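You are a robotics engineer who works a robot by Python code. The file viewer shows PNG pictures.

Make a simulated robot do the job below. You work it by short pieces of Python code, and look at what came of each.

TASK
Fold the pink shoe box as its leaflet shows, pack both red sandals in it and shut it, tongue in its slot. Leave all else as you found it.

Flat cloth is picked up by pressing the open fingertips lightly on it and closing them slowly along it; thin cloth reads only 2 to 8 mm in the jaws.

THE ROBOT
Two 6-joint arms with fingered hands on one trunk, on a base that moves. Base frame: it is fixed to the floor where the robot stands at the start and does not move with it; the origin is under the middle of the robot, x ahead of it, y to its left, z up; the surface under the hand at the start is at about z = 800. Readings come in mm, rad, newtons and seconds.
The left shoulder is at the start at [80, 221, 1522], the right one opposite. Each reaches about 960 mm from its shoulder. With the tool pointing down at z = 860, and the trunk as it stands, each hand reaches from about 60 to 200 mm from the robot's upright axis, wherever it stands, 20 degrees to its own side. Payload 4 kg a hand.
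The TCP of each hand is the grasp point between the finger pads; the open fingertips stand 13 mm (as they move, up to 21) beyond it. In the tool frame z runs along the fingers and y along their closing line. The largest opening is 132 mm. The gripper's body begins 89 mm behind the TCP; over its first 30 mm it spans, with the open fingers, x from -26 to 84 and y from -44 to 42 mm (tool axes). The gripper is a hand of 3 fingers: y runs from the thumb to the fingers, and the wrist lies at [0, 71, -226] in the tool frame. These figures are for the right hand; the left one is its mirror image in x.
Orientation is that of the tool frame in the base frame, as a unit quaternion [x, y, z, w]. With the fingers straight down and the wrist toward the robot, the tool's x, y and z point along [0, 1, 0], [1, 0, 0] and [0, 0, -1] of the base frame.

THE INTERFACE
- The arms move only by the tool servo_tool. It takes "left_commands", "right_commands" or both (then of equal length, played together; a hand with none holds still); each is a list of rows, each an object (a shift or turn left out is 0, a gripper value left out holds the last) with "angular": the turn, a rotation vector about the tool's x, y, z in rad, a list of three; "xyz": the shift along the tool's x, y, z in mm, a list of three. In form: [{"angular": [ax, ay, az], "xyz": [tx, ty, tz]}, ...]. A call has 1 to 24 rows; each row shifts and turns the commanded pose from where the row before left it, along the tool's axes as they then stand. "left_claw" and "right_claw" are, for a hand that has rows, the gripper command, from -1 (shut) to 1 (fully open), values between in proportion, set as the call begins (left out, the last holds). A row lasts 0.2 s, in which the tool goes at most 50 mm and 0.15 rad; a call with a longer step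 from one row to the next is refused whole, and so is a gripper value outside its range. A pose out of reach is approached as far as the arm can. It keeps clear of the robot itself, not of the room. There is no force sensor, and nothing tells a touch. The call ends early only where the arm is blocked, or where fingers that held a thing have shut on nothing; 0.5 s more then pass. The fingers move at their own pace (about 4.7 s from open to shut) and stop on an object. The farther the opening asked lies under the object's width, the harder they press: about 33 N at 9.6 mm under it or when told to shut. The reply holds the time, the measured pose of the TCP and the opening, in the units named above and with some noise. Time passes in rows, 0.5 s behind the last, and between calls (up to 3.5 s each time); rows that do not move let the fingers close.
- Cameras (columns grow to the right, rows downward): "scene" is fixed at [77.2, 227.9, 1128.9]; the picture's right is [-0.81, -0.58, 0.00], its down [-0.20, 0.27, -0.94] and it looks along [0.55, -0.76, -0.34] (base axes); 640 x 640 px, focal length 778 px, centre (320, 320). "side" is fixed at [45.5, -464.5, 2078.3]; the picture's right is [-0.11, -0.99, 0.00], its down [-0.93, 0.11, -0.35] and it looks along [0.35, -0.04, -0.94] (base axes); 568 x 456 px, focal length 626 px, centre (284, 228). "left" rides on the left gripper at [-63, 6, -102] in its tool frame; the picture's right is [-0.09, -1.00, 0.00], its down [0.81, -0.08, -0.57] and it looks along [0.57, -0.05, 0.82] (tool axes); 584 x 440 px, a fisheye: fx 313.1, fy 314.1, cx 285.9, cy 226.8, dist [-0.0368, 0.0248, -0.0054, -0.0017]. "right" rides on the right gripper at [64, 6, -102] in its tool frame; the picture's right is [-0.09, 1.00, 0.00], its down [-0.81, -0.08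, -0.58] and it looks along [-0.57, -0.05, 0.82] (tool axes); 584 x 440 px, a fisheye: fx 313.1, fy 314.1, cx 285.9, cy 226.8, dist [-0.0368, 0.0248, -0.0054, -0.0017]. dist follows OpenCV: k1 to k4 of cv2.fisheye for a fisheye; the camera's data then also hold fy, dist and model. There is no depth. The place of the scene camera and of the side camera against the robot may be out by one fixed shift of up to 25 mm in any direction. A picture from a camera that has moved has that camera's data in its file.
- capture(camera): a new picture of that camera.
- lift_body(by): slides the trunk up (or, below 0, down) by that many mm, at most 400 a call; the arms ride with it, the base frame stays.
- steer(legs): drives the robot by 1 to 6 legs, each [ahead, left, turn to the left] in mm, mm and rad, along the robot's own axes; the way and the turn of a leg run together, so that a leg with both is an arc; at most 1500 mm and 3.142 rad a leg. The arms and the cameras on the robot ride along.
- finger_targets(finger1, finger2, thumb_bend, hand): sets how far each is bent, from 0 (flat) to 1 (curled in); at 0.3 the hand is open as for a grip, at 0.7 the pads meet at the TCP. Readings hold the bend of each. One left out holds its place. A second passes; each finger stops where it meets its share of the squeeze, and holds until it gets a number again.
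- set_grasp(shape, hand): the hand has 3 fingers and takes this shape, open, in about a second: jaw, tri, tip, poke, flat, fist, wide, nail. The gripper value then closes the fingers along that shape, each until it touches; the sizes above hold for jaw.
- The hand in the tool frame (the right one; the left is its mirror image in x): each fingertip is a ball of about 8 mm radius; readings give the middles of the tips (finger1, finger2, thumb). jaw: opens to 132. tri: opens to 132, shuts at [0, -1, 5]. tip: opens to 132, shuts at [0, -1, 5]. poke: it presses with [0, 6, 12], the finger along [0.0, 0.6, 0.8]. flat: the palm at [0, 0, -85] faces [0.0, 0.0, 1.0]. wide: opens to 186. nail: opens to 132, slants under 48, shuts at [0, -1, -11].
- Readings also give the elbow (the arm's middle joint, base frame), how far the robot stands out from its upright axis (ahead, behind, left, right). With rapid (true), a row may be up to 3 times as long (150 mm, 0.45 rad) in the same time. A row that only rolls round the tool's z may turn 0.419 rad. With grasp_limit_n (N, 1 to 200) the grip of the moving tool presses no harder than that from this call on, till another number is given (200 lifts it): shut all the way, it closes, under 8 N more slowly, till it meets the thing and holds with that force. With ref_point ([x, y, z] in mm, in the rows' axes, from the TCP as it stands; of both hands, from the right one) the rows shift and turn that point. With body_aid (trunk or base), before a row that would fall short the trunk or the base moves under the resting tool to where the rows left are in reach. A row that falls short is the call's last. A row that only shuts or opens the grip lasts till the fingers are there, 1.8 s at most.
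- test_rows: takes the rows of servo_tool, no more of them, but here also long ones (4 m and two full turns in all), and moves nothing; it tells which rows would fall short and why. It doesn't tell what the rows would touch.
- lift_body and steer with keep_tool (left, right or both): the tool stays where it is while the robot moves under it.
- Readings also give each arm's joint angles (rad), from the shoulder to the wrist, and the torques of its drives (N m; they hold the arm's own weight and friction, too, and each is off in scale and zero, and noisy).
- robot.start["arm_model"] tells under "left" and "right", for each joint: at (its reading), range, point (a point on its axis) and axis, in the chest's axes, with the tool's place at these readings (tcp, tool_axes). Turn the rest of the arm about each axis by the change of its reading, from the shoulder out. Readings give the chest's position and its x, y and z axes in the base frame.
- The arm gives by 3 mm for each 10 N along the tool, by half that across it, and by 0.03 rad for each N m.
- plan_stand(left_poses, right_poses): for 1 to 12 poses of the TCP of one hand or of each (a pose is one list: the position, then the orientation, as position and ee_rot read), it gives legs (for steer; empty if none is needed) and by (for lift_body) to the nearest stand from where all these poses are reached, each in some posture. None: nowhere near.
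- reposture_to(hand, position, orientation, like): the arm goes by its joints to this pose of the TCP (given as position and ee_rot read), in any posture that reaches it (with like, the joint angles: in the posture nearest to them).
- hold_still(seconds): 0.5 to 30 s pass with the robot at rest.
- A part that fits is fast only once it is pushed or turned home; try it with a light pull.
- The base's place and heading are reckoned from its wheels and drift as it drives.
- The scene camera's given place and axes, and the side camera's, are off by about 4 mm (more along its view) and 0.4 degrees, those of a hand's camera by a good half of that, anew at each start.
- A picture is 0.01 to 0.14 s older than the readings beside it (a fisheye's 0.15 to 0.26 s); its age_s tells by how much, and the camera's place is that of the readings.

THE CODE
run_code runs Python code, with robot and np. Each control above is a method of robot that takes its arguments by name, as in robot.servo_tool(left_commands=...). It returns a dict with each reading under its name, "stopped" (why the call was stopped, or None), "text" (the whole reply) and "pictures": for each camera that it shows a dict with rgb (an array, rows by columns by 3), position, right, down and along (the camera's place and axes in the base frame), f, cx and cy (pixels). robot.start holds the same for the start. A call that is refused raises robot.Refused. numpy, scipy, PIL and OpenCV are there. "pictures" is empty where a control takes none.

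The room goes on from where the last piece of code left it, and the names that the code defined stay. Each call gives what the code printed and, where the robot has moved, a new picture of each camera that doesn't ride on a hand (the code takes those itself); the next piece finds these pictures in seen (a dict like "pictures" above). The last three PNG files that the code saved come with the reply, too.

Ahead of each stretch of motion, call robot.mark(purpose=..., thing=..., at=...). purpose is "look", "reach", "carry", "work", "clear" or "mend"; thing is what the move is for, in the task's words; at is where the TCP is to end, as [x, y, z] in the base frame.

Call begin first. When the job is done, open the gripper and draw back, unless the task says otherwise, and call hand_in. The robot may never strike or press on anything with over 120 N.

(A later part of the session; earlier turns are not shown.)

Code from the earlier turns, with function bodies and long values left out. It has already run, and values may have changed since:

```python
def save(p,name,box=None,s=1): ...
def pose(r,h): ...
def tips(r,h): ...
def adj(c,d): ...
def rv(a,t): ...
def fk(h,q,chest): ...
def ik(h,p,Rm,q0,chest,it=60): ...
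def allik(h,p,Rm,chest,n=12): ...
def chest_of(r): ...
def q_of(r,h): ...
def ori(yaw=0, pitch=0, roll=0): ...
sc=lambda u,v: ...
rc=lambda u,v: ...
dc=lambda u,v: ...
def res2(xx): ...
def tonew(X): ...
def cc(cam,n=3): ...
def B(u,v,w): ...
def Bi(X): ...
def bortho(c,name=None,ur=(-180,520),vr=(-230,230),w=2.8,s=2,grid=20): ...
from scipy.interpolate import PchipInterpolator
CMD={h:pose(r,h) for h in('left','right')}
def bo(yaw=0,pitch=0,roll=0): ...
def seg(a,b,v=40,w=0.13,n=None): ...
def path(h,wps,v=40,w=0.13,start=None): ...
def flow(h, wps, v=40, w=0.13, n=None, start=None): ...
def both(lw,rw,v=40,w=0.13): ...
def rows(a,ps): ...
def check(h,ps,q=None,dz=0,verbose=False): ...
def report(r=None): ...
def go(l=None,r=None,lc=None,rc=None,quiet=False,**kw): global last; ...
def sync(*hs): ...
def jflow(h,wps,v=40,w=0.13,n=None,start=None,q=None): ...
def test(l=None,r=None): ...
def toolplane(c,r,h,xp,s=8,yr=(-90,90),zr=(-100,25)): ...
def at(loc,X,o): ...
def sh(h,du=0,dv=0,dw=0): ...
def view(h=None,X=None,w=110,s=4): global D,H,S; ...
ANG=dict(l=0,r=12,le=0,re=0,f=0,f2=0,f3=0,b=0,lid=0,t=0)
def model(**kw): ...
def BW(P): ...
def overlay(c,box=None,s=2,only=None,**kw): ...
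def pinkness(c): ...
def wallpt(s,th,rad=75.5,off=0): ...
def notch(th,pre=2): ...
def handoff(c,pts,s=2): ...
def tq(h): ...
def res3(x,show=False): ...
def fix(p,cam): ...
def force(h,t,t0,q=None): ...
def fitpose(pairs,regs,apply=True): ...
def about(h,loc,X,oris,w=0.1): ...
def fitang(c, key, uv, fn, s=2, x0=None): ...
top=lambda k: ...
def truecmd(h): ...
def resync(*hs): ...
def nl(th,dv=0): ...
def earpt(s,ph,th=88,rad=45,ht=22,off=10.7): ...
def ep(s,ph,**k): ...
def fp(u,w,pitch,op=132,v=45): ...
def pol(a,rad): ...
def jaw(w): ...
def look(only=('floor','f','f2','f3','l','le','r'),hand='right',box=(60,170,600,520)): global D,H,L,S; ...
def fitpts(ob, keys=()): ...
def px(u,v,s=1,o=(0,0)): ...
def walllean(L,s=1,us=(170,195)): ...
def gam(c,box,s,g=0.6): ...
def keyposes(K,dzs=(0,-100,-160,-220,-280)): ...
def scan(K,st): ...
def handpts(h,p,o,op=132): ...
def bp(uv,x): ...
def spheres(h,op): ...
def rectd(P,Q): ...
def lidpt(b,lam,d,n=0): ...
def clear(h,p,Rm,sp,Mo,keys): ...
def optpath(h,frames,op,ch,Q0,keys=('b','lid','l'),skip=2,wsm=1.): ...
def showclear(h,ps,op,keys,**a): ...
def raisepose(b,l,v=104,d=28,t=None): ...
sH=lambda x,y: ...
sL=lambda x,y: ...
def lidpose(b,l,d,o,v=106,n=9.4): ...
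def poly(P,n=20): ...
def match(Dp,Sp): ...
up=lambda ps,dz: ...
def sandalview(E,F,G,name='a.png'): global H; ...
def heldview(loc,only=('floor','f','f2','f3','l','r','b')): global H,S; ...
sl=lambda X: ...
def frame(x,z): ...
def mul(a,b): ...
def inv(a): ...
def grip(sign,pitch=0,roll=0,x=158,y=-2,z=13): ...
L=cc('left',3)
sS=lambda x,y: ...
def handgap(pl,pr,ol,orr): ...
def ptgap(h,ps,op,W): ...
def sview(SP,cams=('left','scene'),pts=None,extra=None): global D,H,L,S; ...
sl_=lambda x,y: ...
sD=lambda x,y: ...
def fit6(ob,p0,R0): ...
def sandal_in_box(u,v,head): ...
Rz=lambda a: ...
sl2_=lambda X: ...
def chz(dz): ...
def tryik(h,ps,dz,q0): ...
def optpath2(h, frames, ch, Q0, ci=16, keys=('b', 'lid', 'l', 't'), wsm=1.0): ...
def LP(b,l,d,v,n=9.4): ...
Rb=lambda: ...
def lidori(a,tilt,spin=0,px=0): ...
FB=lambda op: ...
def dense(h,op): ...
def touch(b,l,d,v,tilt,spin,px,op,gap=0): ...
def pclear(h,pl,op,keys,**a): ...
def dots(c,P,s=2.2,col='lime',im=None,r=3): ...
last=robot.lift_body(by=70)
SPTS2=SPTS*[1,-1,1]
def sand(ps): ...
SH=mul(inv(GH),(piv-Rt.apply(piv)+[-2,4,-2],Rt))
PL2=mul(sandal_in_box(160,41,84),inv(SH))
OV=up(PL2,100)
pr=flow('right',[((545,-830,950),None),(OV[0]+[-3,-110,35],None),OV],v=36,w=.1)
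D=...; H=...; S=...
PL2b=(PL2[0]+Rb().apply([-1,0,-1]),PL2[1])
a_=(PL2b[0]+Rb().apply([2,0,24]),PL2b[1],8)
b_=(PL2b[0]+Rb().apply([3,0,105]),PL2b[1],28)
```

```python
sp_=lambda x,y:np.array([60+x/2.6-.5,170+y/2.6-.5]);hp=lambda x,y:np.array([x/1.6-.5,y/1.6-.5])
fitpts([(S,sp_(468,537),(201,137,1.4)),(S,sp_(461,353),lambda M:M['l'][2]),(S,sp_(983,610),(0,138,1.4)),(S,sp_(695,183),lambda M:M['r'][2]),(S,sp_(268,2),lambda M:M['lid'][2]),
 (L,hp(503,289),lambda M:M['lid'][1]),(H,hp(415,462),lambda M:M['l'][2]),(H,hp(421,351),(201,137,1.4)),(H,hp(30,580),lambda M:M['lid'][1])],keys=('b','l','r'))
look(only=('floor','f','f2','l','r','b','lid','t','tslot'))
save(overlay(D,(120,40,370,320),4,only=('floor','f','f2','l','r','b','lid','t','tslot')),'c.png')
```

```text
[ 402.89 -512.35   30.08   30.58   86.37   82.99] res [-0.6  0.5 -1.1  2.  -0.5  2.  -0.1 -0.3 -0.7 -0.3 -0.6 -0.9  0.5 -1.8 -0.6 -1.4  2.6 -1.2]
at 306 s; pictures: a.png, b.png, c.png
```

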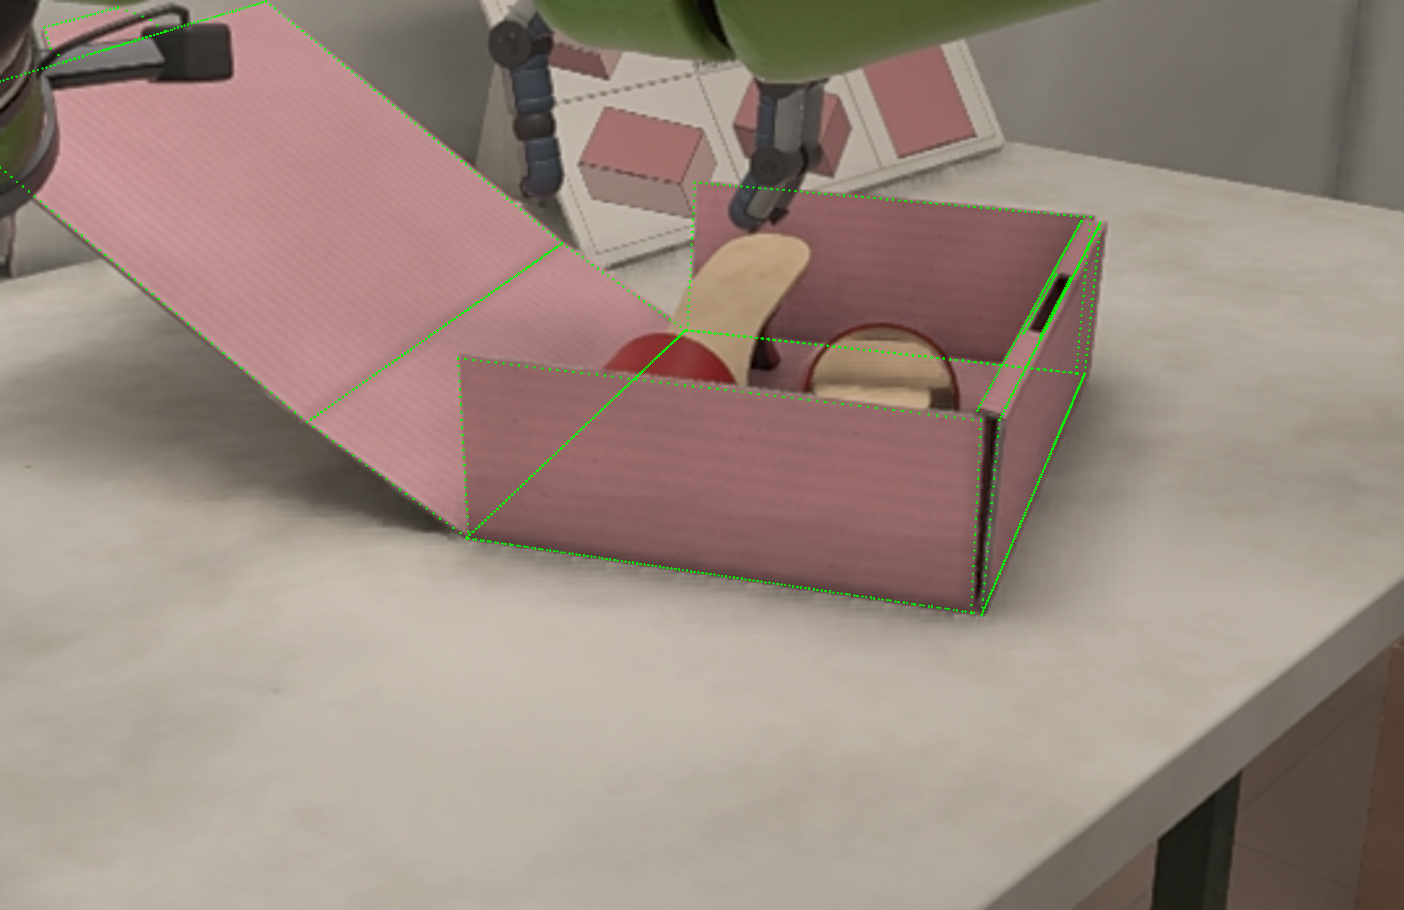

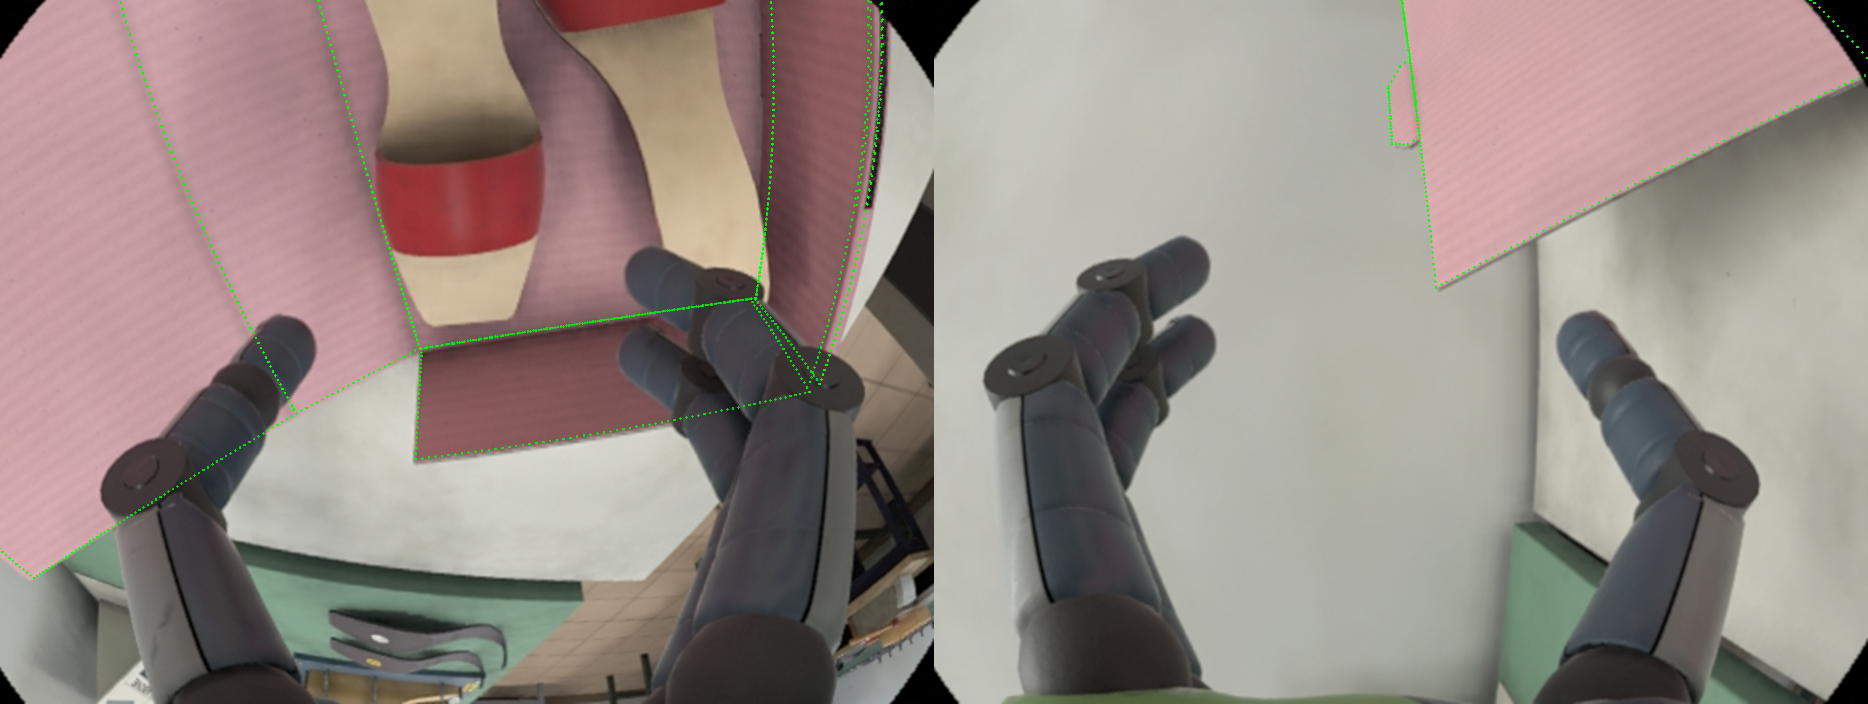

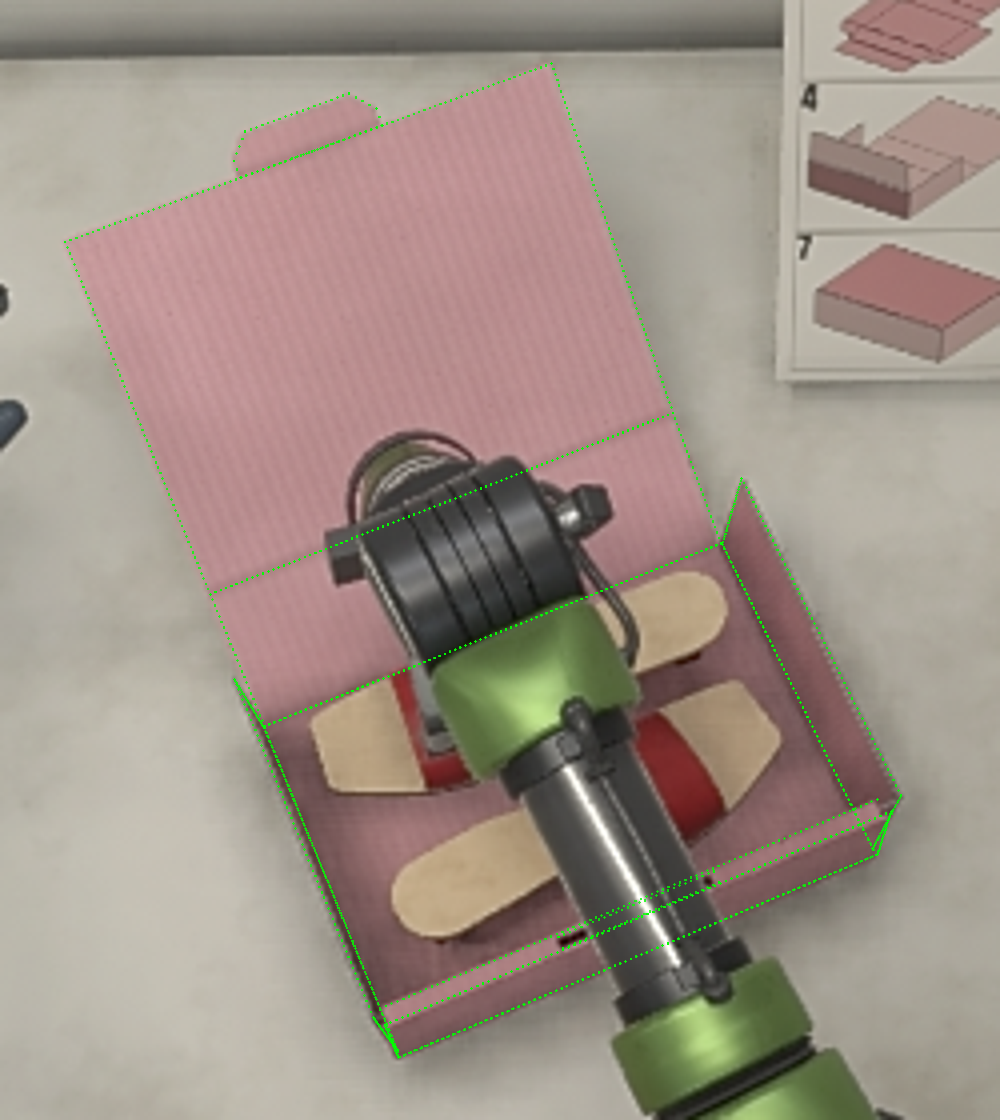

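```python
ch0=chest_of(last)
TB=lambda op:np.array([0,-(op/2+9),4.2])
def touch2(b,l,ah,tilt,spin,px,d,v,op,ref,gap=0):
    o=lidori(ah,tilt,spin,px);Mo=model(b=b,lid=l);sp=dense('left',op);loc=TB(op) if ref=='t' else jaw(op)
    for n in np.arange(34,5,-.25):
        ps=at(loc,BW(LP(b,l,d,v,n)),o);c=clear('left',ps[0],o.as_matrix(),sp,Mo,('lid','b','t'))
        if min(c['lid'].min(),c['b'].min())<=1.4+gap: break
    m=np.minimum(c['lid'],c['b'])
    return ps,'n %.1f thumb %d f %d %d body %d tongue %d table %d'%(n,m[:20].min(),m[20:40].min(),m[40:60].min(),m[60:].min(),c['t'].min(),c['table'].min())
def lpath(K,ns,ref,q,show=True):
    K=np.array(K,float);s=np.r_[0,np.cumsum(ns)];f=PchipInterpolator(s,K);out=[];prev=None
    for i in range(0,s[-1]+1):
        k=f(i);ps,txt=touch2(*k,ref);q,e=tryik('left',ps,0,q)
        st='' if prev is None else '%.0f %.2f'%(np.linalg.norm(ps[0]-prev[0]),(ps[1]*prev[1].inv()).magnitude());prev=ps
        if show: print(k[:2].round(),q,e,txt,'|',st)
        out.append(ps)
    return out,q
K1=[(30.6,4.5,87,-32,-6,0,130,108,90),(45,6,87,-28,-6,0,130,108,90),(60,7,85,-20,-3,0,130,108,90),(76,8,82,-8,0,0,126,108,90),(92,10,91,12,-5,0,100,106,90),(93,20,110,36,-8,2,55,92,90)]
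PLa,q_=lpath(K1,[3,3,3,4,4],'t',q_of(last,'left'))
K2=[(93,20,110,36,-8,2,160,92,90),(93,28,121,54,-8,3,143,68,113),(93,36,129,68,-8,3,128,44,132),(93,52,145,82,-5,0,129,30,132)]
PLb,q_=lpath(K2,[4,4,4],'f',q_)
K3=[(93,52,145,82,-5,0,129,30,132),(93,70,163,90,0,-3,132,30,132),(93,86,179,90,0,-7,136,30,132)]
PLc,q_=lpath(K3,[4,5],'f',q_)
print(Bi(PLa[-1][0]),Bi(PLb[0][0]))
```

```text
[31.  4.] [ 0.03  0.43  0.93  0.64 -0.87 -1.05] 0.0 n 25.2 thumb 1 f 43 54 body 52 tongue 72 table 85 | 
[35.  5.] [ 0.03  0.4   1.04  0.62 -0.93 -1.01] 0.0 n 26.2 thumb 1 f 36 48 body 52 tongue 66 table 101 | 18 0.02
[40.  6.] [ 0.03  0.37  1.13  0.61 -1.   -1.  ] 0.0 n 26.8 thumb 1 f 31 41 body 52 tongue 62 table 116 | 18 0.02
[45.  6.] [ 0.04  0.34  1.21  0.6  -1.07 -0.99] 0.0 n 26.8 thumb 1 f 27 35 body 51 tongue 57 table 131 | 19 0.03
[50.  6.] [ 0.04  0.32  1.29  0.62 -1.14 -0.99] 0.0 n 26.0 thumb 1 f 25 31 body 50 tongue 54 table 145 | 19 0.04
[55.  7.] [ 0.06  0.3   1.34  0.66 -1.21 -1.01] 0.0 n 24.8 thumb 1 f 25 28 body 49 tongue 54 table 157 | 20 0.06
[60.  7.] [ 0.07  0.28  1.39  0.7  -1.28 -1.03] 0.0 n 23.2 thumb 1 f 27 26 body 48 tongue 55 table 168 | 20 0.06
[65.  7.] [ 0.08  0.26  1.43  0.75 -1.36 -1.06] 0.0 n 21.2 thumb 1 f 31 26 body 48 tongue 57 table 177 | 21 0.07
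[71.  8.] [ 0.1   0.25  1.45  0.8  -1.43 -1.1 ] 0.0 n 19.2 thumb 1 f 34 26 body 49 tongue 59 table 182 | 21 0.08
[76.  8.] [ 0.1   0.24  1.46  0.84 -1.49 -1.15] 0.0 n 17.0 thumb 1 f 37 27 body 51 tongue 61 table 185 | 20 0.08
[81.  8.] [ 0.1   0.23  1.47  0.85 -1.55 -1.21] 0.0 n 14.8 thumb 1 f 39 25 body 52 tongue 61 table 185 | 21 0.08
[86.  9.] [ 0.09  0.22  1.49  0.83 -1.59 -1.28] 0.0 n 12.2 thumb 1 f 38 22 body 52 tongue 58 table 181 | 23 0.10
[90.  9.] [ 0.08  0.22  1.48  0.81 -1.62 -1.37] 0.0 n 10.5 thumb 1 f 35 17 body 53 tongue 55 table 175 | 19 0.11
[92. 10.] [ 0.07  0.24  1.44  0.78 -1.64 -1.47] 0.0 n 10.5 thumb 1 f 32 11 body 54 tongue 52 table 168 | 12 0.11
[92. 11.] [ 0.05  0.28  1.39  0.75 -1.65 -1.58] 0.0 n 10.8 thumb 1 f 29 6 body 55 tongue 48 table 160 | 11 0.11
[93. 14.] [ 0.03  0.31  1.34  0.7  -1.65 -1.68] 0.0 n 10.8 thumb 1 f 25 3 body 54 tongue 44 table 151 | 13 0.13
[93. 17.] [-0.    0.35  1.3   0.63 -1.63 -1.79] 0.0 n 12.8 thumb 3 f 22 1 body 55 tongue 43 table 140 | 14 0.14
[93. 20.] [-0.04  0.38  1.26  0.55 -1.61 -1.89] 0.0 n 17.2 thumb 7 f 20 1 body 59 tongue 45 table 128 | 14 0.15
[93. 20.] [-0.01  0.36  1.29  0.55 -1.63 -1.91] 0.0 n 20.2 thumb 7 f 20 1 body 68 tongue 57 table 128 | 
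[93. 22.] [-0.04  0.4   1.24  0.5  -1.63 -1.98] 0.0 n 19.8 thumb 9 f 19 1 body 70 tongue 55 table 119 | 9 0.10
[93. 24.] [-0.07  0.43  1.2   0.45 -1.61 -2.03] 0.0 n 19.0 thumb 11 f 17 1 body 72 tongue 54 table 111 | 9 0.09
[93. 26.] [-0.1   0.46  1.16  0.41 -1.6  -2.08] 0.0 n 18.5 thumb 12 f 16 1 body 72 tongue 54 table 103 | 9 0.09
[93. 28.] [-0.12  0.49  1.11  0.36 -1.58 -2.13] 0.0 n 17.8 thumb 13 f 15 1 body 72 tongue 54 table 96 | 9 0.08
[93. 30.] [-0.15  0.53  1.05  0.32 -1.56 -2.16] 0.0 n 17.0 thumb 13 f 14 1 body 72 tongue 56 table 88 | 10 0.07
[93. 32.] [-0.18  0.57  0.98  0.28 -1.53 -2.2 ] 0.0 n 16.5 thumb 14 f 12 1 body 73 tongue 59 table 79 | 10 0.06
[93. 34.] [-0.2   0.6   0.92  0.24 -1.51 -2.23] 0.0 n 15.8 thumb 17 f 11 1 body 75 tongue 61 table 72 | 9 0.06
[93. 36.] [-0.23  0.62  0.9   0.19 -1.5  -2.24] 0.0 n 15.2 thumb 19 f 10 1 body 78 tongue 61 table 70 | 6 0.07
[93. 39.] [-0.26  0.63  0.9   0.14 -1.49 -2.26] 0.0 n 14.5 thumb 18 f 8 1 body 82 tongue 60 table 71 | 7 0.07
[93. 43.] [-0.3   0.62  0.92  0.09 -1.49 -2.28] 0.0 n 13.8 thumb 17 f 7 1 body 86 tongue 60 table 71 | 8 0.08
[93. 47.] [-0.34  0.61  0.94  0.04 -1.48 -2.3 ] 0.0 n 13.0 thumb 15 f 5 1 body 89 tongue 59 table 70 | 8 0.08
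[93. 52.] [-0.38  0.6   0.97 -0.02 -1.46 -2.31] 0.0 n 12.2 thumb 12 f 4 1 body 92 tongue 59 table 70 | 8 0.09
[93. 52.] [-0.38  0.6   0.97 -0.02 -1.46 -2.31] 0.0 n 12.2 thumb 12 f 4 1 body 92 tongue 59 table 70 | 
[93. 57.] [-0.41  0.57  1.02 -0.08 -1.45 -2.33] 0.0 n 11.8 thumb 11 f 3 1 body 91 tongue 59 table 70 | 7 0.09
[93. 62.] [-0.45  0.54  1.06 -0.15 -1.43 -2.34] 0.0 n 11.2 thumb 9 f 2 1 body 90 tongue 58 table 70 | 7 0.09
[93. 66.] [-0.48  0.51  1.1  -0.21 -1.41 -2.33] 0.0 n 10.8 thumb 7 f 1 1 body 89 tongue 58 table 69 | 6 0.07
[93. 70.] [-0.5   0.48  1.14 -0.26 -1.39 -2.32] 0.0 n 10.8 thumb 6 f 1 1 body 88 tongue 57 table 69 | 5 0.06
[93. 74.] [-0.52  0.45  1.18 -0.3  -1.36 -2.29] 0.0 n 10.8 thumb 5 f 1 1 body 86 tongue 56 table 68 | 5 0.05
[93. 77.] [-0.54  0.42  1.21 -0.34 -1.34 -2.27] 0.0 n 10.8 thumb 3 f 1 1 body 85 tongue 55 table 67 | 5 0.05
[93. 80.] [-0.56  0.4   1.23 -0.38 -1.32 -2.24] 0.0 n 10.8 thumb 2 f 1 1 body 84 tongue 55 table 66 | 5 0.04
[93. 83.] [-0.58  0.38  1.25 -0.41 -1.3  -2.22] 0.0 n 10.8 thumb 1 f 1 1 body 83 tongue 54 table 64 | 4 0.04
[93. 86.] [-0.59  0.36  1.28 -0.44 -1.3  -2.21] 0.0 n 17.5 thumb 1 f 8 8 body 88 tongue 55 table 70 | 3 0.03
[174.193  86.322 187.227] [174.365 104.673 186.893]
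at 306 s; pictures: none, as the robot has not moved
```

```python
K1=[(30.6,4.5,87,-32,-6,0,130,111,90),(45,6,87,-28,-6,0,130,110,90),(60,7,85,-20,-3,0,130,109,90),(76,8,82,-8,0,0,126,108,90),(92,10,91,12,-5,0,100,106,90),(93,20,110,36,-8,2,55,92,90)]
PLa,q_=lpath(K1,[3,3,3,4,4],'t',q_of(last,'left'),False)
Ls,txt=touch2(*K1[0],'t',gap=7);print(txt)
Lpre=(Ls[0]-Ls[1].apply([0,0,55])+[0,0,2],Ls[1])
PIN0=fp(4,97,-38,79,0)
midr=(B(45,20,135),bo(80,-12))
pr=jflow('right',[midr,fp(-4,125,-36,79,0),PIN0],v=40,w=.14)
pl=flow('left',[Lpre,Ls],n=len(pr))
check('right',pr);check('left',pl)
pclear('right',pr,79,('f','f2','l','lid'));pclear('left',pl[::2],90,('lid',))
test(pl,pr)
```

```text
n 31.8 thumb 8 f 37 48 body 50 tongue 69 table 80
right 24 bad [] 
  min [-0.39 -0.39  1.63 -0.51 -1.96 -2.83] max [-0.27  0.17  2.1   0.   -1.19 -0.03] end [-0.27 -0.39  2.    0.   -1.65 -0.03] step [0.01 0.05 0.09 0.06 0.15 0.14]
left 24 bad [] 
  min [ 0.04  0.25  0.89  0.64 -1.1  -1.08] max [ 0.19  0.45  1.3   0.66 -0.85 -1.06] end [ 0.04  0.45  0.89  0.66 -0.85 -1.08] step [0.01 0.01 0.02 0.   0.01 0.  ]
0 [139.  39. 124.] {'f': 92, 'f2': 85, 'l': 84, 'lid': 101, 'table': 107, 'green': 383}
1 [120.  36. 123.] {'f': 78, 'f2': 70, 'l': 83, 'lid': 115, 'table': 102, 'green': 398}
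2 [104.  33. 123.] {'f': 67, 'f2': 61, 'l': 83, 'lid': 131, 'table': 100, 'green': 403}
3 [ 88.  31. 124.] {'f': 61, 'f2': 55, 'l': 83, 'lid': 147, 'table': 99, 'green': 405}
4 [ 75.  29. 126.] {'f': 58, 'f2': 53, 'l': 82, 'lid': 163, 'table': 99, 'green': 407}
5 [ 63.  28. 128.] {'f': 57, 'f2': 53, 'l': 82, 'lid': 179, 'table': 101, 'green': 408}
6 [ 53.  28. 129.] {'f': 57, 'f2': 54, 'l': 81, 'lid': 193, 'table': 102, 'green': 408}
7 [ 46.  27. 131.] {'f': 57, 'f2': 55, 'l': 81, 'lid': 207, 'table': 105, 'green': 407}
8 [ 40.  26. 132.] {'f': 56, 'f2': 49, 'l': 81, 'lid': 219, 'table': 107, 'green': 407}
9 [ 38.  25. 133.] {'f': 50, 'f2': 44, 'l': 82, 'lid': 227, 'table': 109, 'green': 406}
10 [ 38.  24. 134.] {'f': 48, 'f2': 42, 'l': 84, 'lid': 230, 'table': 110, 'green': 406}
11 [ 41.  21. 134.] {'f': 48, 'f2': 42, 'l': 86, 'lid': 222, 'table': 111, 'green': 406}
12 [ 48.  19. 135.] {'f': 49, 'f2': 43, 'l': 87, 'lid': 212, 'table': 112, 'green': 406}
13 [ 50.  17. 133.] {'f': 46, 'f2': 40, 'l': 88, 'lid': 205, 'table': 109, 'green': 407}
14 [ 48.  15. 129.] {'f': 37, 'f2': 32, 'l': 89, 'lid': 203, 'table': 104, 'green': 409}
15 [ 42.  13. 125.] {'f': 26, 'f2': 21, 'l': 91, 'lid': 203, 'table': 97, 'green': 412}
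16 [ 33.  10. 120.] {'f': 14, 'f2': 11, 'l': 93, 'lid': 207, 'table': 90, 'green': 418}
17 [ 22.   8. 115.] {'f': 6, 'f2': 6, 'l': 97, 'lid': 214, 'table': 83, 'green': 425}
18 [  9.   6. 110.] {'f': 13, 'f2': 13, 'l': 102, 'lid': 223, 'table': 76, 'green': 434}
19 [ -6.   3. 106.] {'f': 29, 'f2': 29, 'l': 108, 'lid': 235, 'table': 70, 'green': 444}
20 [-22.   2. 102.] {'f': 39, 'f2': 35, 'l': 114, 'lid': 249, 'table': 65, 'green': 456}
21 [-38.   0. 100.] {'f': 35, 'f2': 34, 'l': 120, 'lid': 264, 'table': 62, 'green': 467}
22 [-48.   0. 100.] {'f': 37, 'f2': 37, 'l': 127, 'lid': 276, 'table': 60, 'green': 474}
23 [-36.   0.  72.] {'f': 11, 'f2': 10, 'l': 121, 'lid': 260, 'table': 30, 'green': 462}
0 [357. 190. 183.] {'lid': 48, 'table': 119, 'green': 140}
1 [357. 184. 176.] {'lid': 41, 'table': 112, 'green': 136}
2 [358. 178. 169.] {'lid': 34, 'table': 105, 'green': 134}
3 [359. 172. 163.] {'lid': 27, 'table': 99, 'green': 132}
4 [361. 165. 157.] {'lid': 20, 'table': 93, 'green': 132}
5 [363. 158. 153.] {'lid': 14, 'table': 89, 'green': 133}
6 [366. 150. 150.] {'lid': 8, 'table': 87, 'green': 135}
7 [370. 142. 148.] {'lid': 6, 'table': 85, 'green': 137}
8 [375. 134. 146.] {'lid': 6, 'table': 83, 'green': 140}
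9 [379. 127. 145.] {'lid': 7, 'table': 81, 'green': 143}
10 [385. 120. 144.] {'lid': 7, 'table': 81, 'green': 145}
11 [390. 112. 144.] {'lid': 8, 'table': 80, 'green': 148}
every row is in reach
at 306 s; pictures: scene, side
```

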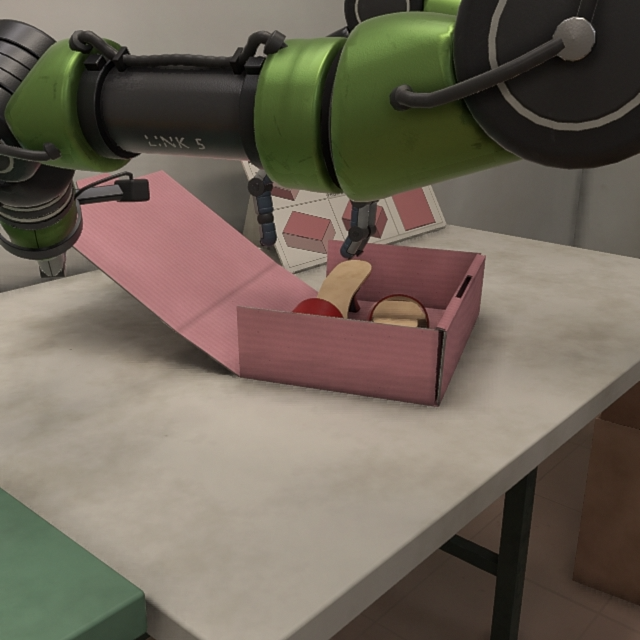

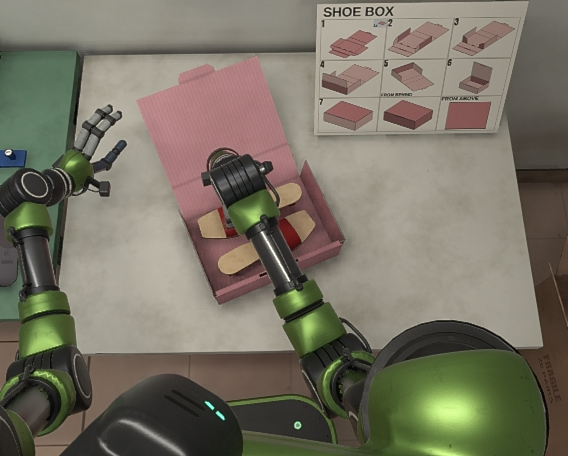

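```python
def minclear(h,pl,op,keys,**a):
    Mo=model(**a);sp=dense(h,op)
    return [int(min(x.min() for x in clear(h,ps[0],ps[1].as_matrix(),sp,Mo,keys).values())) for ps in pl]
best=None
for u_,w_,p_,r_ in((0,140,-15,-15),(0,140,-15,-25),(10,145,-20,-20),(0,140,-10,0)):
    pr=jflow('right',[(B(u_,15,w_),bo(85,p_,r_)),fp(0,112,-37,79,0),PIN0],v=40,w=.145);mc=minclear('right',pr,79,('f','f2','l','lid'));print(len(pr),mc);check('right',pr)
    if min(mc[:-2])>=20 and (best is None or len(pr)<len(best)): best=pr
pr=best
Ls,txt=touch2(*K1[0],'t',gap=10);Lpre=(Ls[0]-Ls[1].apply([0,0,55]),Ls[1])
pl=flow('left',[Lpre,Ls],n=len(pr));print(minclear('left',pl,90,('lid',)))
if test(pl,pr):
    robot.mark(purpose='reach',thing='rim and lid of the pink shoe box',at=PIN0[0].tolist())
    go(pl,pr);T0r=tq('right');T0l=tq('left')
    look(only=('floor','f','f2','l','r','b','lid','t','tslot'))
```

```text
22 [79, 64, 56, 55, 58, 62, 60, 54, 49, 44, 40, 33, 27, 23, 20, 21, 25, 31, 39, 37, 31, 10]
right 22 bad [] 
  min [-0.39 -0.39  1.69 -0.48 -1.72 -2.81] max [-0.27  0.13  2.08  0.   -1.19 -0.03] end [-0.27 -0.39  2.    0.   -1.65 -0.03] step [0.01 0.04 0.06 0.08 0.09 0.15]
22 [75, 56, 45, 41, 43, 46, 50, 51, 46, 42, 39, 36, 32, 28, 26, 25, 27, 31, 37, 45, 37, 10]
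right 22 bad [] 
  min [-0.42 -0.39  1.7  -0.52 -1.71 -2.78] max [-0.27  0.11  2.12  0.   -1.15 -0.03] end [-0.27 -0.39  2.    0.   -1.65 -0.03] step [0.02 0.06 0.08 0.09 0.06 0.16]
22 [81, 67, 59, 57, 59, 62, 65, 64, 56, 50, 43, 36, 30, 24, 21, 20, 22, 27, 34, 44, 35, 10]
right 22 bad [] 
  min [-0.36 -0.39  1.7  -0.39 -1.71 -2.8 ] max [-0.27  0.13  2.1   0.   -1.17 -0.03] end [-0.27 -0.39  2.    0.   -1.65 -0.03] step [0.01 0.04 0.07 0.06 0.07 0.14]
23 [82, 67, 60, 58, 60, 62, 55, 48, 45, 43, 42, 39, 33, 28, 25, 26, 32, 30, 27, 25, 23, 22, 10]
right 23 bad [] 
  min [-0.41 -0.39  1.65 -0.55 -1.95 -2.83] max [-0.27  0.16  2.05  0.   -1.21 -0.03] end [-0.27 -0.39  2.    0.   -1.65 -0.03] step [0.02 0.03 0.05 0.08 0.12 0.15]
[48, 44, 41, 37, 33, 30, 26, 23, 19, 16, 13, 11, 9, 9, 9, 9, 9, 9, 9, 10, 10, 10]
every row is in reach
left box [394.2 107.7 139.7] err [ 0.3 -1.1 -2.2] [ 0.1 -0.1  0.2] w 90.0 tips [[389.4, 91.4, 192.1], [409.2, 103.8, 191.9], [393.7, 110.6, 86.5]] 
   q [ 0.038  0.454  0.876  0.667 -0.838 -1.087] tq [-0.03 21.49  7.98  0.61  0.72  0.15] bend [0.43, 0.43, 0.43]
right box [-38.9  -1.8  70.4] err [-1.8 -2.5 -1.1] [-0.  -0.2  0.4] w 78.8 tips [[0.5, 10.7, 95.1], [1.3, -13.5, 95.9], [-74.7, -2.3, 37.8]] 
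   q [-0.276 -0.396  2.007 -0.003 -1.639 -0.031] tq [0.42 0.83 7.2  0.04 0.26 0.09] bend [0.46, 0.46, 0.46]
t 311.9 chest [-17.2, -392.7, 1476.2] stopped None
at 312 s; pictures: scene, side, a.png, b.png
```

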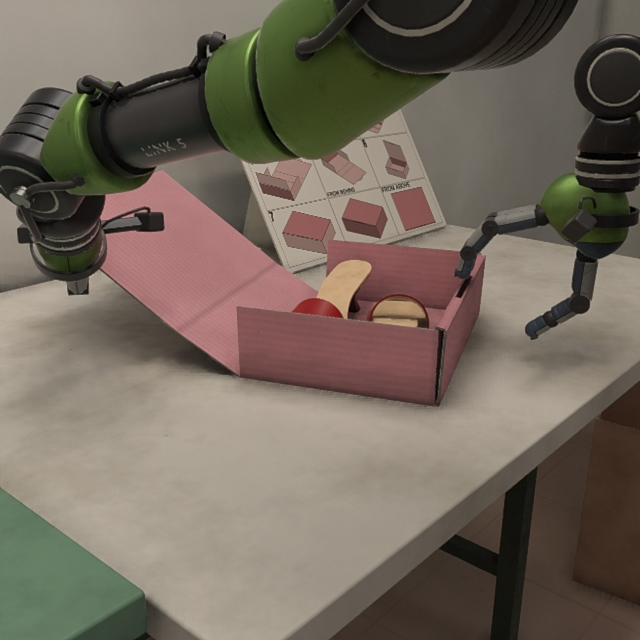

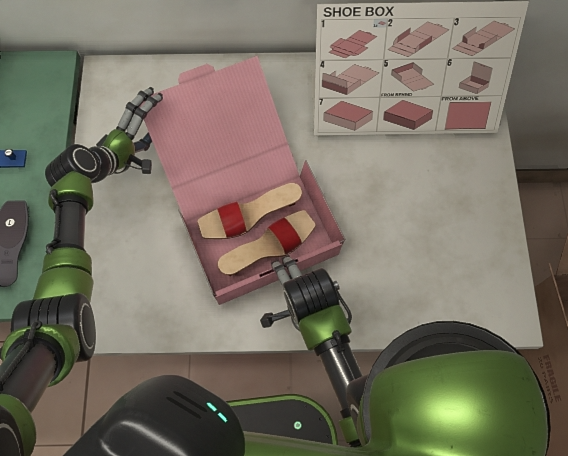

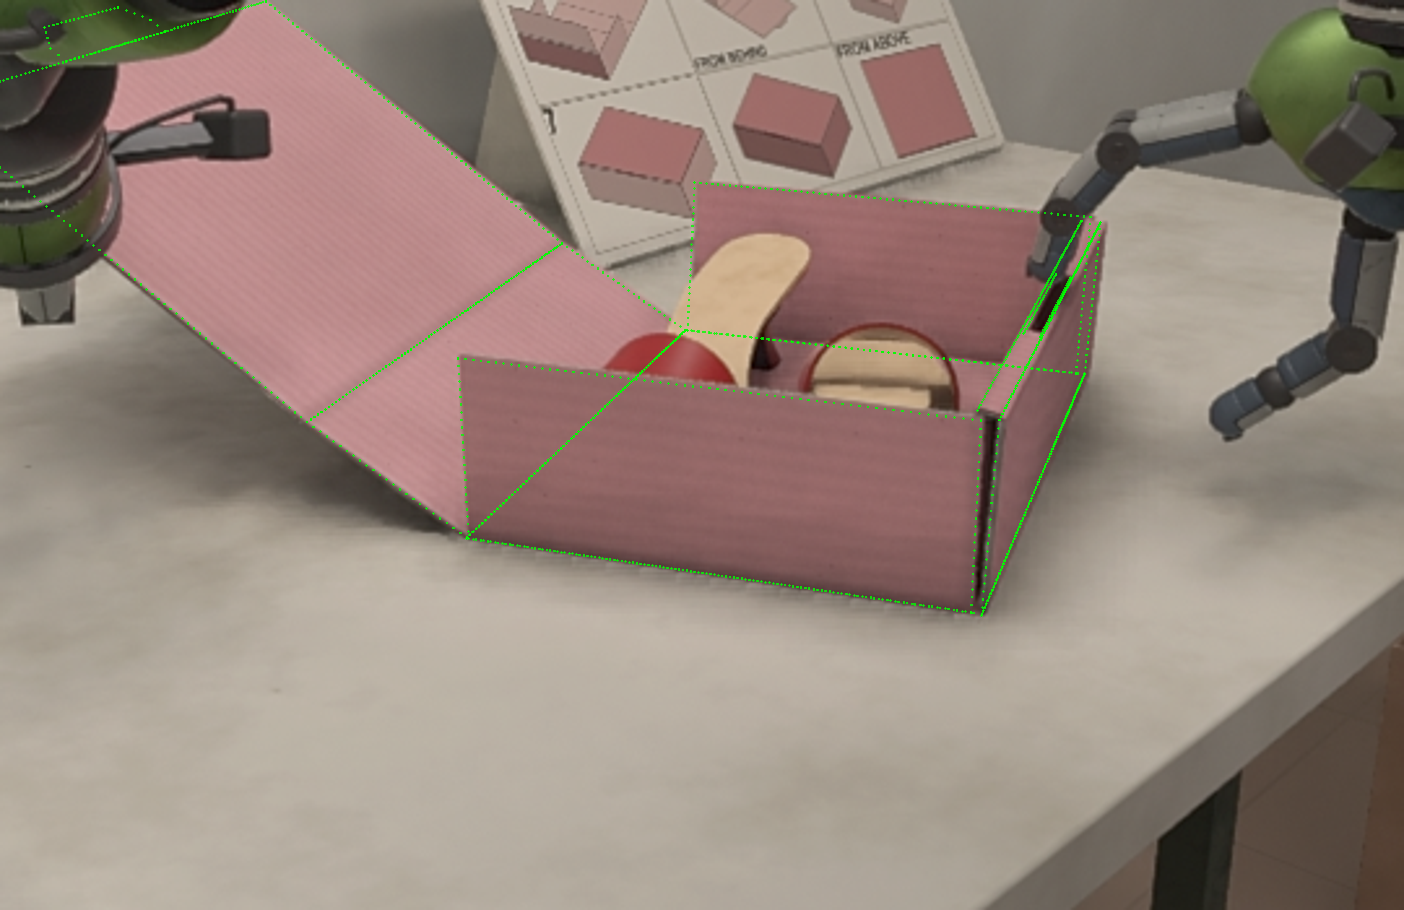

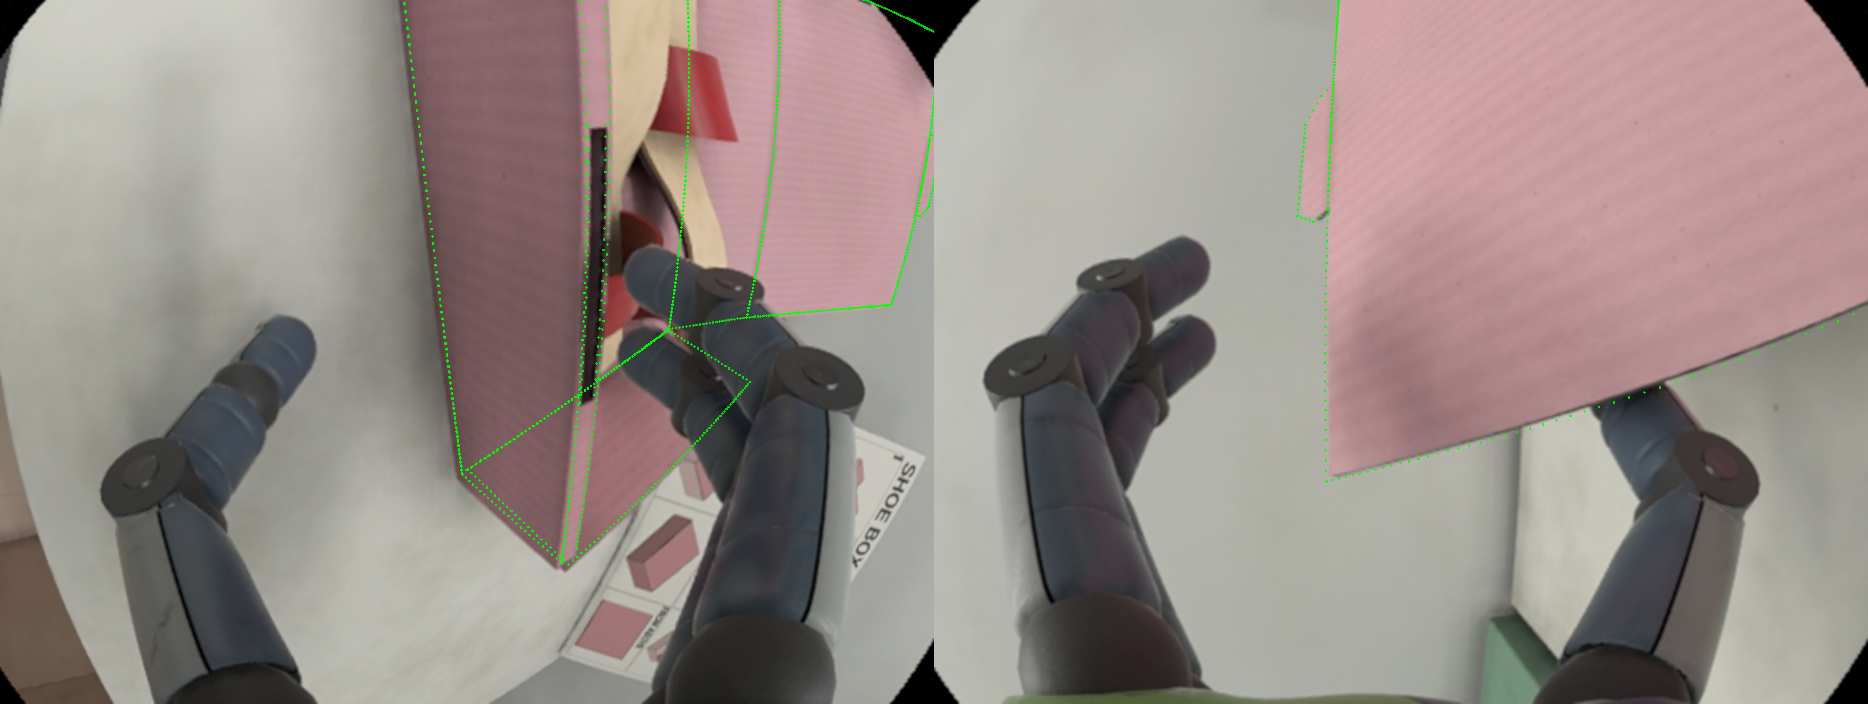

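```python
Hpre=H;Spre=S
PIN=fp(5.5,84,-38,79,0)
robot.mark(purpose='work',thing='pink shoe box, hold by the rim',at=PIN[0].tolist())
go(r=path('right',[fp(5.5,90,-38,79,0)+(8,),PIN+(3,)]))
print(force('right',tq('right'),T0r))
H=cc('right',3);S=cc('scene',4)
save(np.hstack([gam(S,(430,230,560,350),7,.7),gam(H,(320,110,480,278),5,.7)]),'a.png')
```

```text
left box [393.7 107.8 139.9] err [-0.2 -1.2 -2. ] [ 0.1 -0.1  0.2] w 90.0 tips [[388.9, 91.4, 192.3], [408.7, 103.9, 192.1], [393.2, 110.6, 86.7]] 
   q [ 0.038  0.454  0.876  0.667 -0.838 -1.087] tq [-0.15 22.81  8.32  0.79  0.9   0.11] bend [0.43, 0.43, 0.43]
right box [-33.9  -0.   57.7] err [ 0.9  0.3 -0.8] [ 0.  -0.5  0.2] w 79.8 tips [[7.6, 11.3, 83.3], [8.0, -11.2, 83.9], [-69.6, -0.4, 25.0]] 
   q [-0.283 -0.386  1.965 -0.003 -1.602 -0.023] tq [ 0.16 -0.95  5.36  0.16 -0.06  0.01] bend [0.45, 0.45, 0.46]
t 312.8 chest [-17.7, -392.7, 1476.3] stopped None
[ 0.4 -0.6  4.3]
at 313 s; pictures: scene, side, a.png
```

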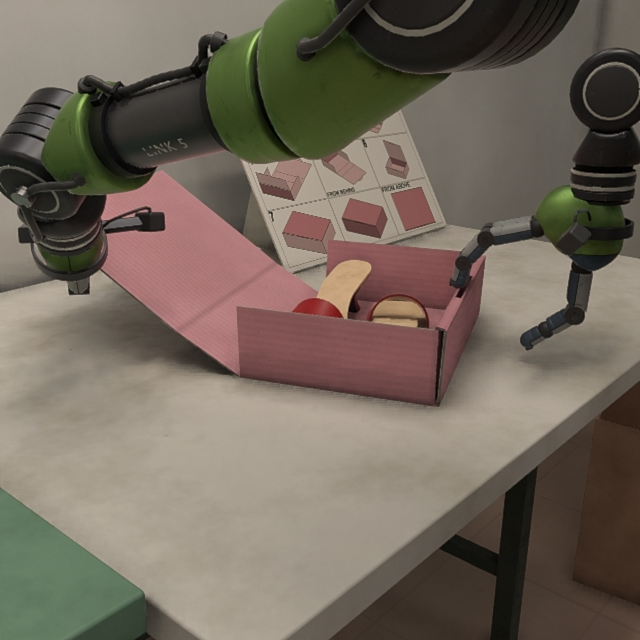

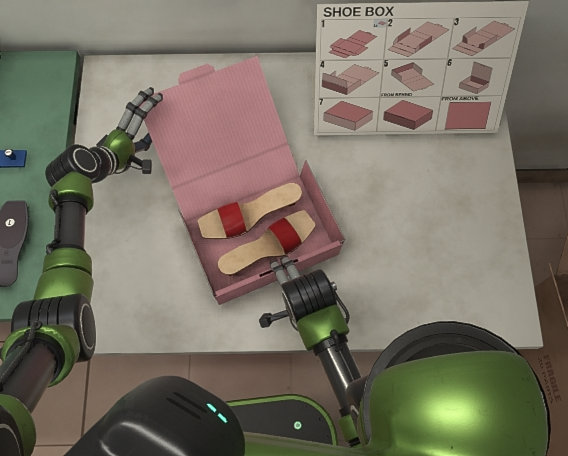

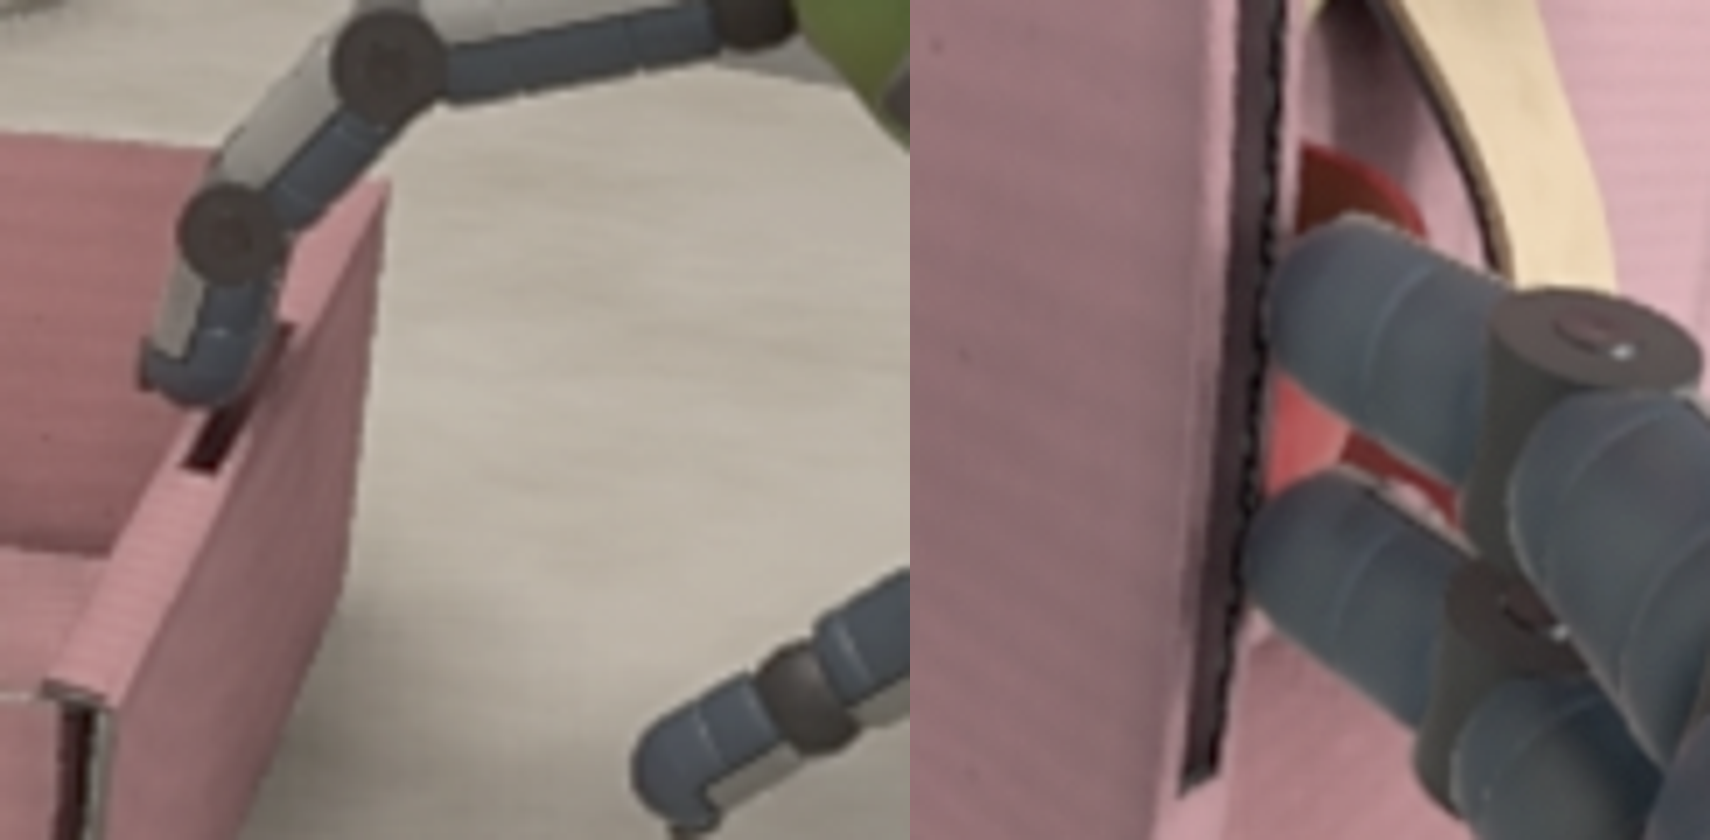

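```python
PIN=fp(4,81,-38,79,0)
robot.mark(purpose='work',thing='lid of the pink shoe box, raise',at=PLa[13][0].tolist())
go(l=[CMD['left']]+PLa[:14],r=[PIN])
print(force('right',tq('right'),T0r))
ANG.update(b=92,lid=10)
look(only=('floor','f','f2','l','r','b','lid','t','tslot'),box=(60,20,600,440))
```

```text
left box [186.9 105.2 234.1] err [-0.7 -0.4  1.1] [ 0.3 -0.1  0.1] w 89.6 tips [[173.0, 97.8, 286.9], [195.9, 93.0, 286.4], [187.6, 106.7, 180.8]] 
   q [ 0.072  0.237  1.464  0.778 -1.646 -1.464] tq [-0.22 16.88  8.5   0.87  0.09  0.04] bend [0.43, 0.43, 0.43]
right box [-33.6   0.2  57.8] err [2.6 1.  2.3] [ 0.2 -1.   0.3] w 78.7 tips [[6.1, 11.7, 83.5], [5.5, -12.2, 83.7], [-69.0, -0.2, 24.7]] 
   q [-0.283 -0.387  1.96  -0.003 -1.587 -0.023] tq [-0.08 -4.33  2.17  0.03 -1.62  0.03] bend [0.46, 0.46, 0.46]
t 316.4 chest [-17.7, -392.2, 1476.3] stopped None
[4.3 0.7 9. ]
at 317 s; pictures: scene, side, a.png, b.png
```

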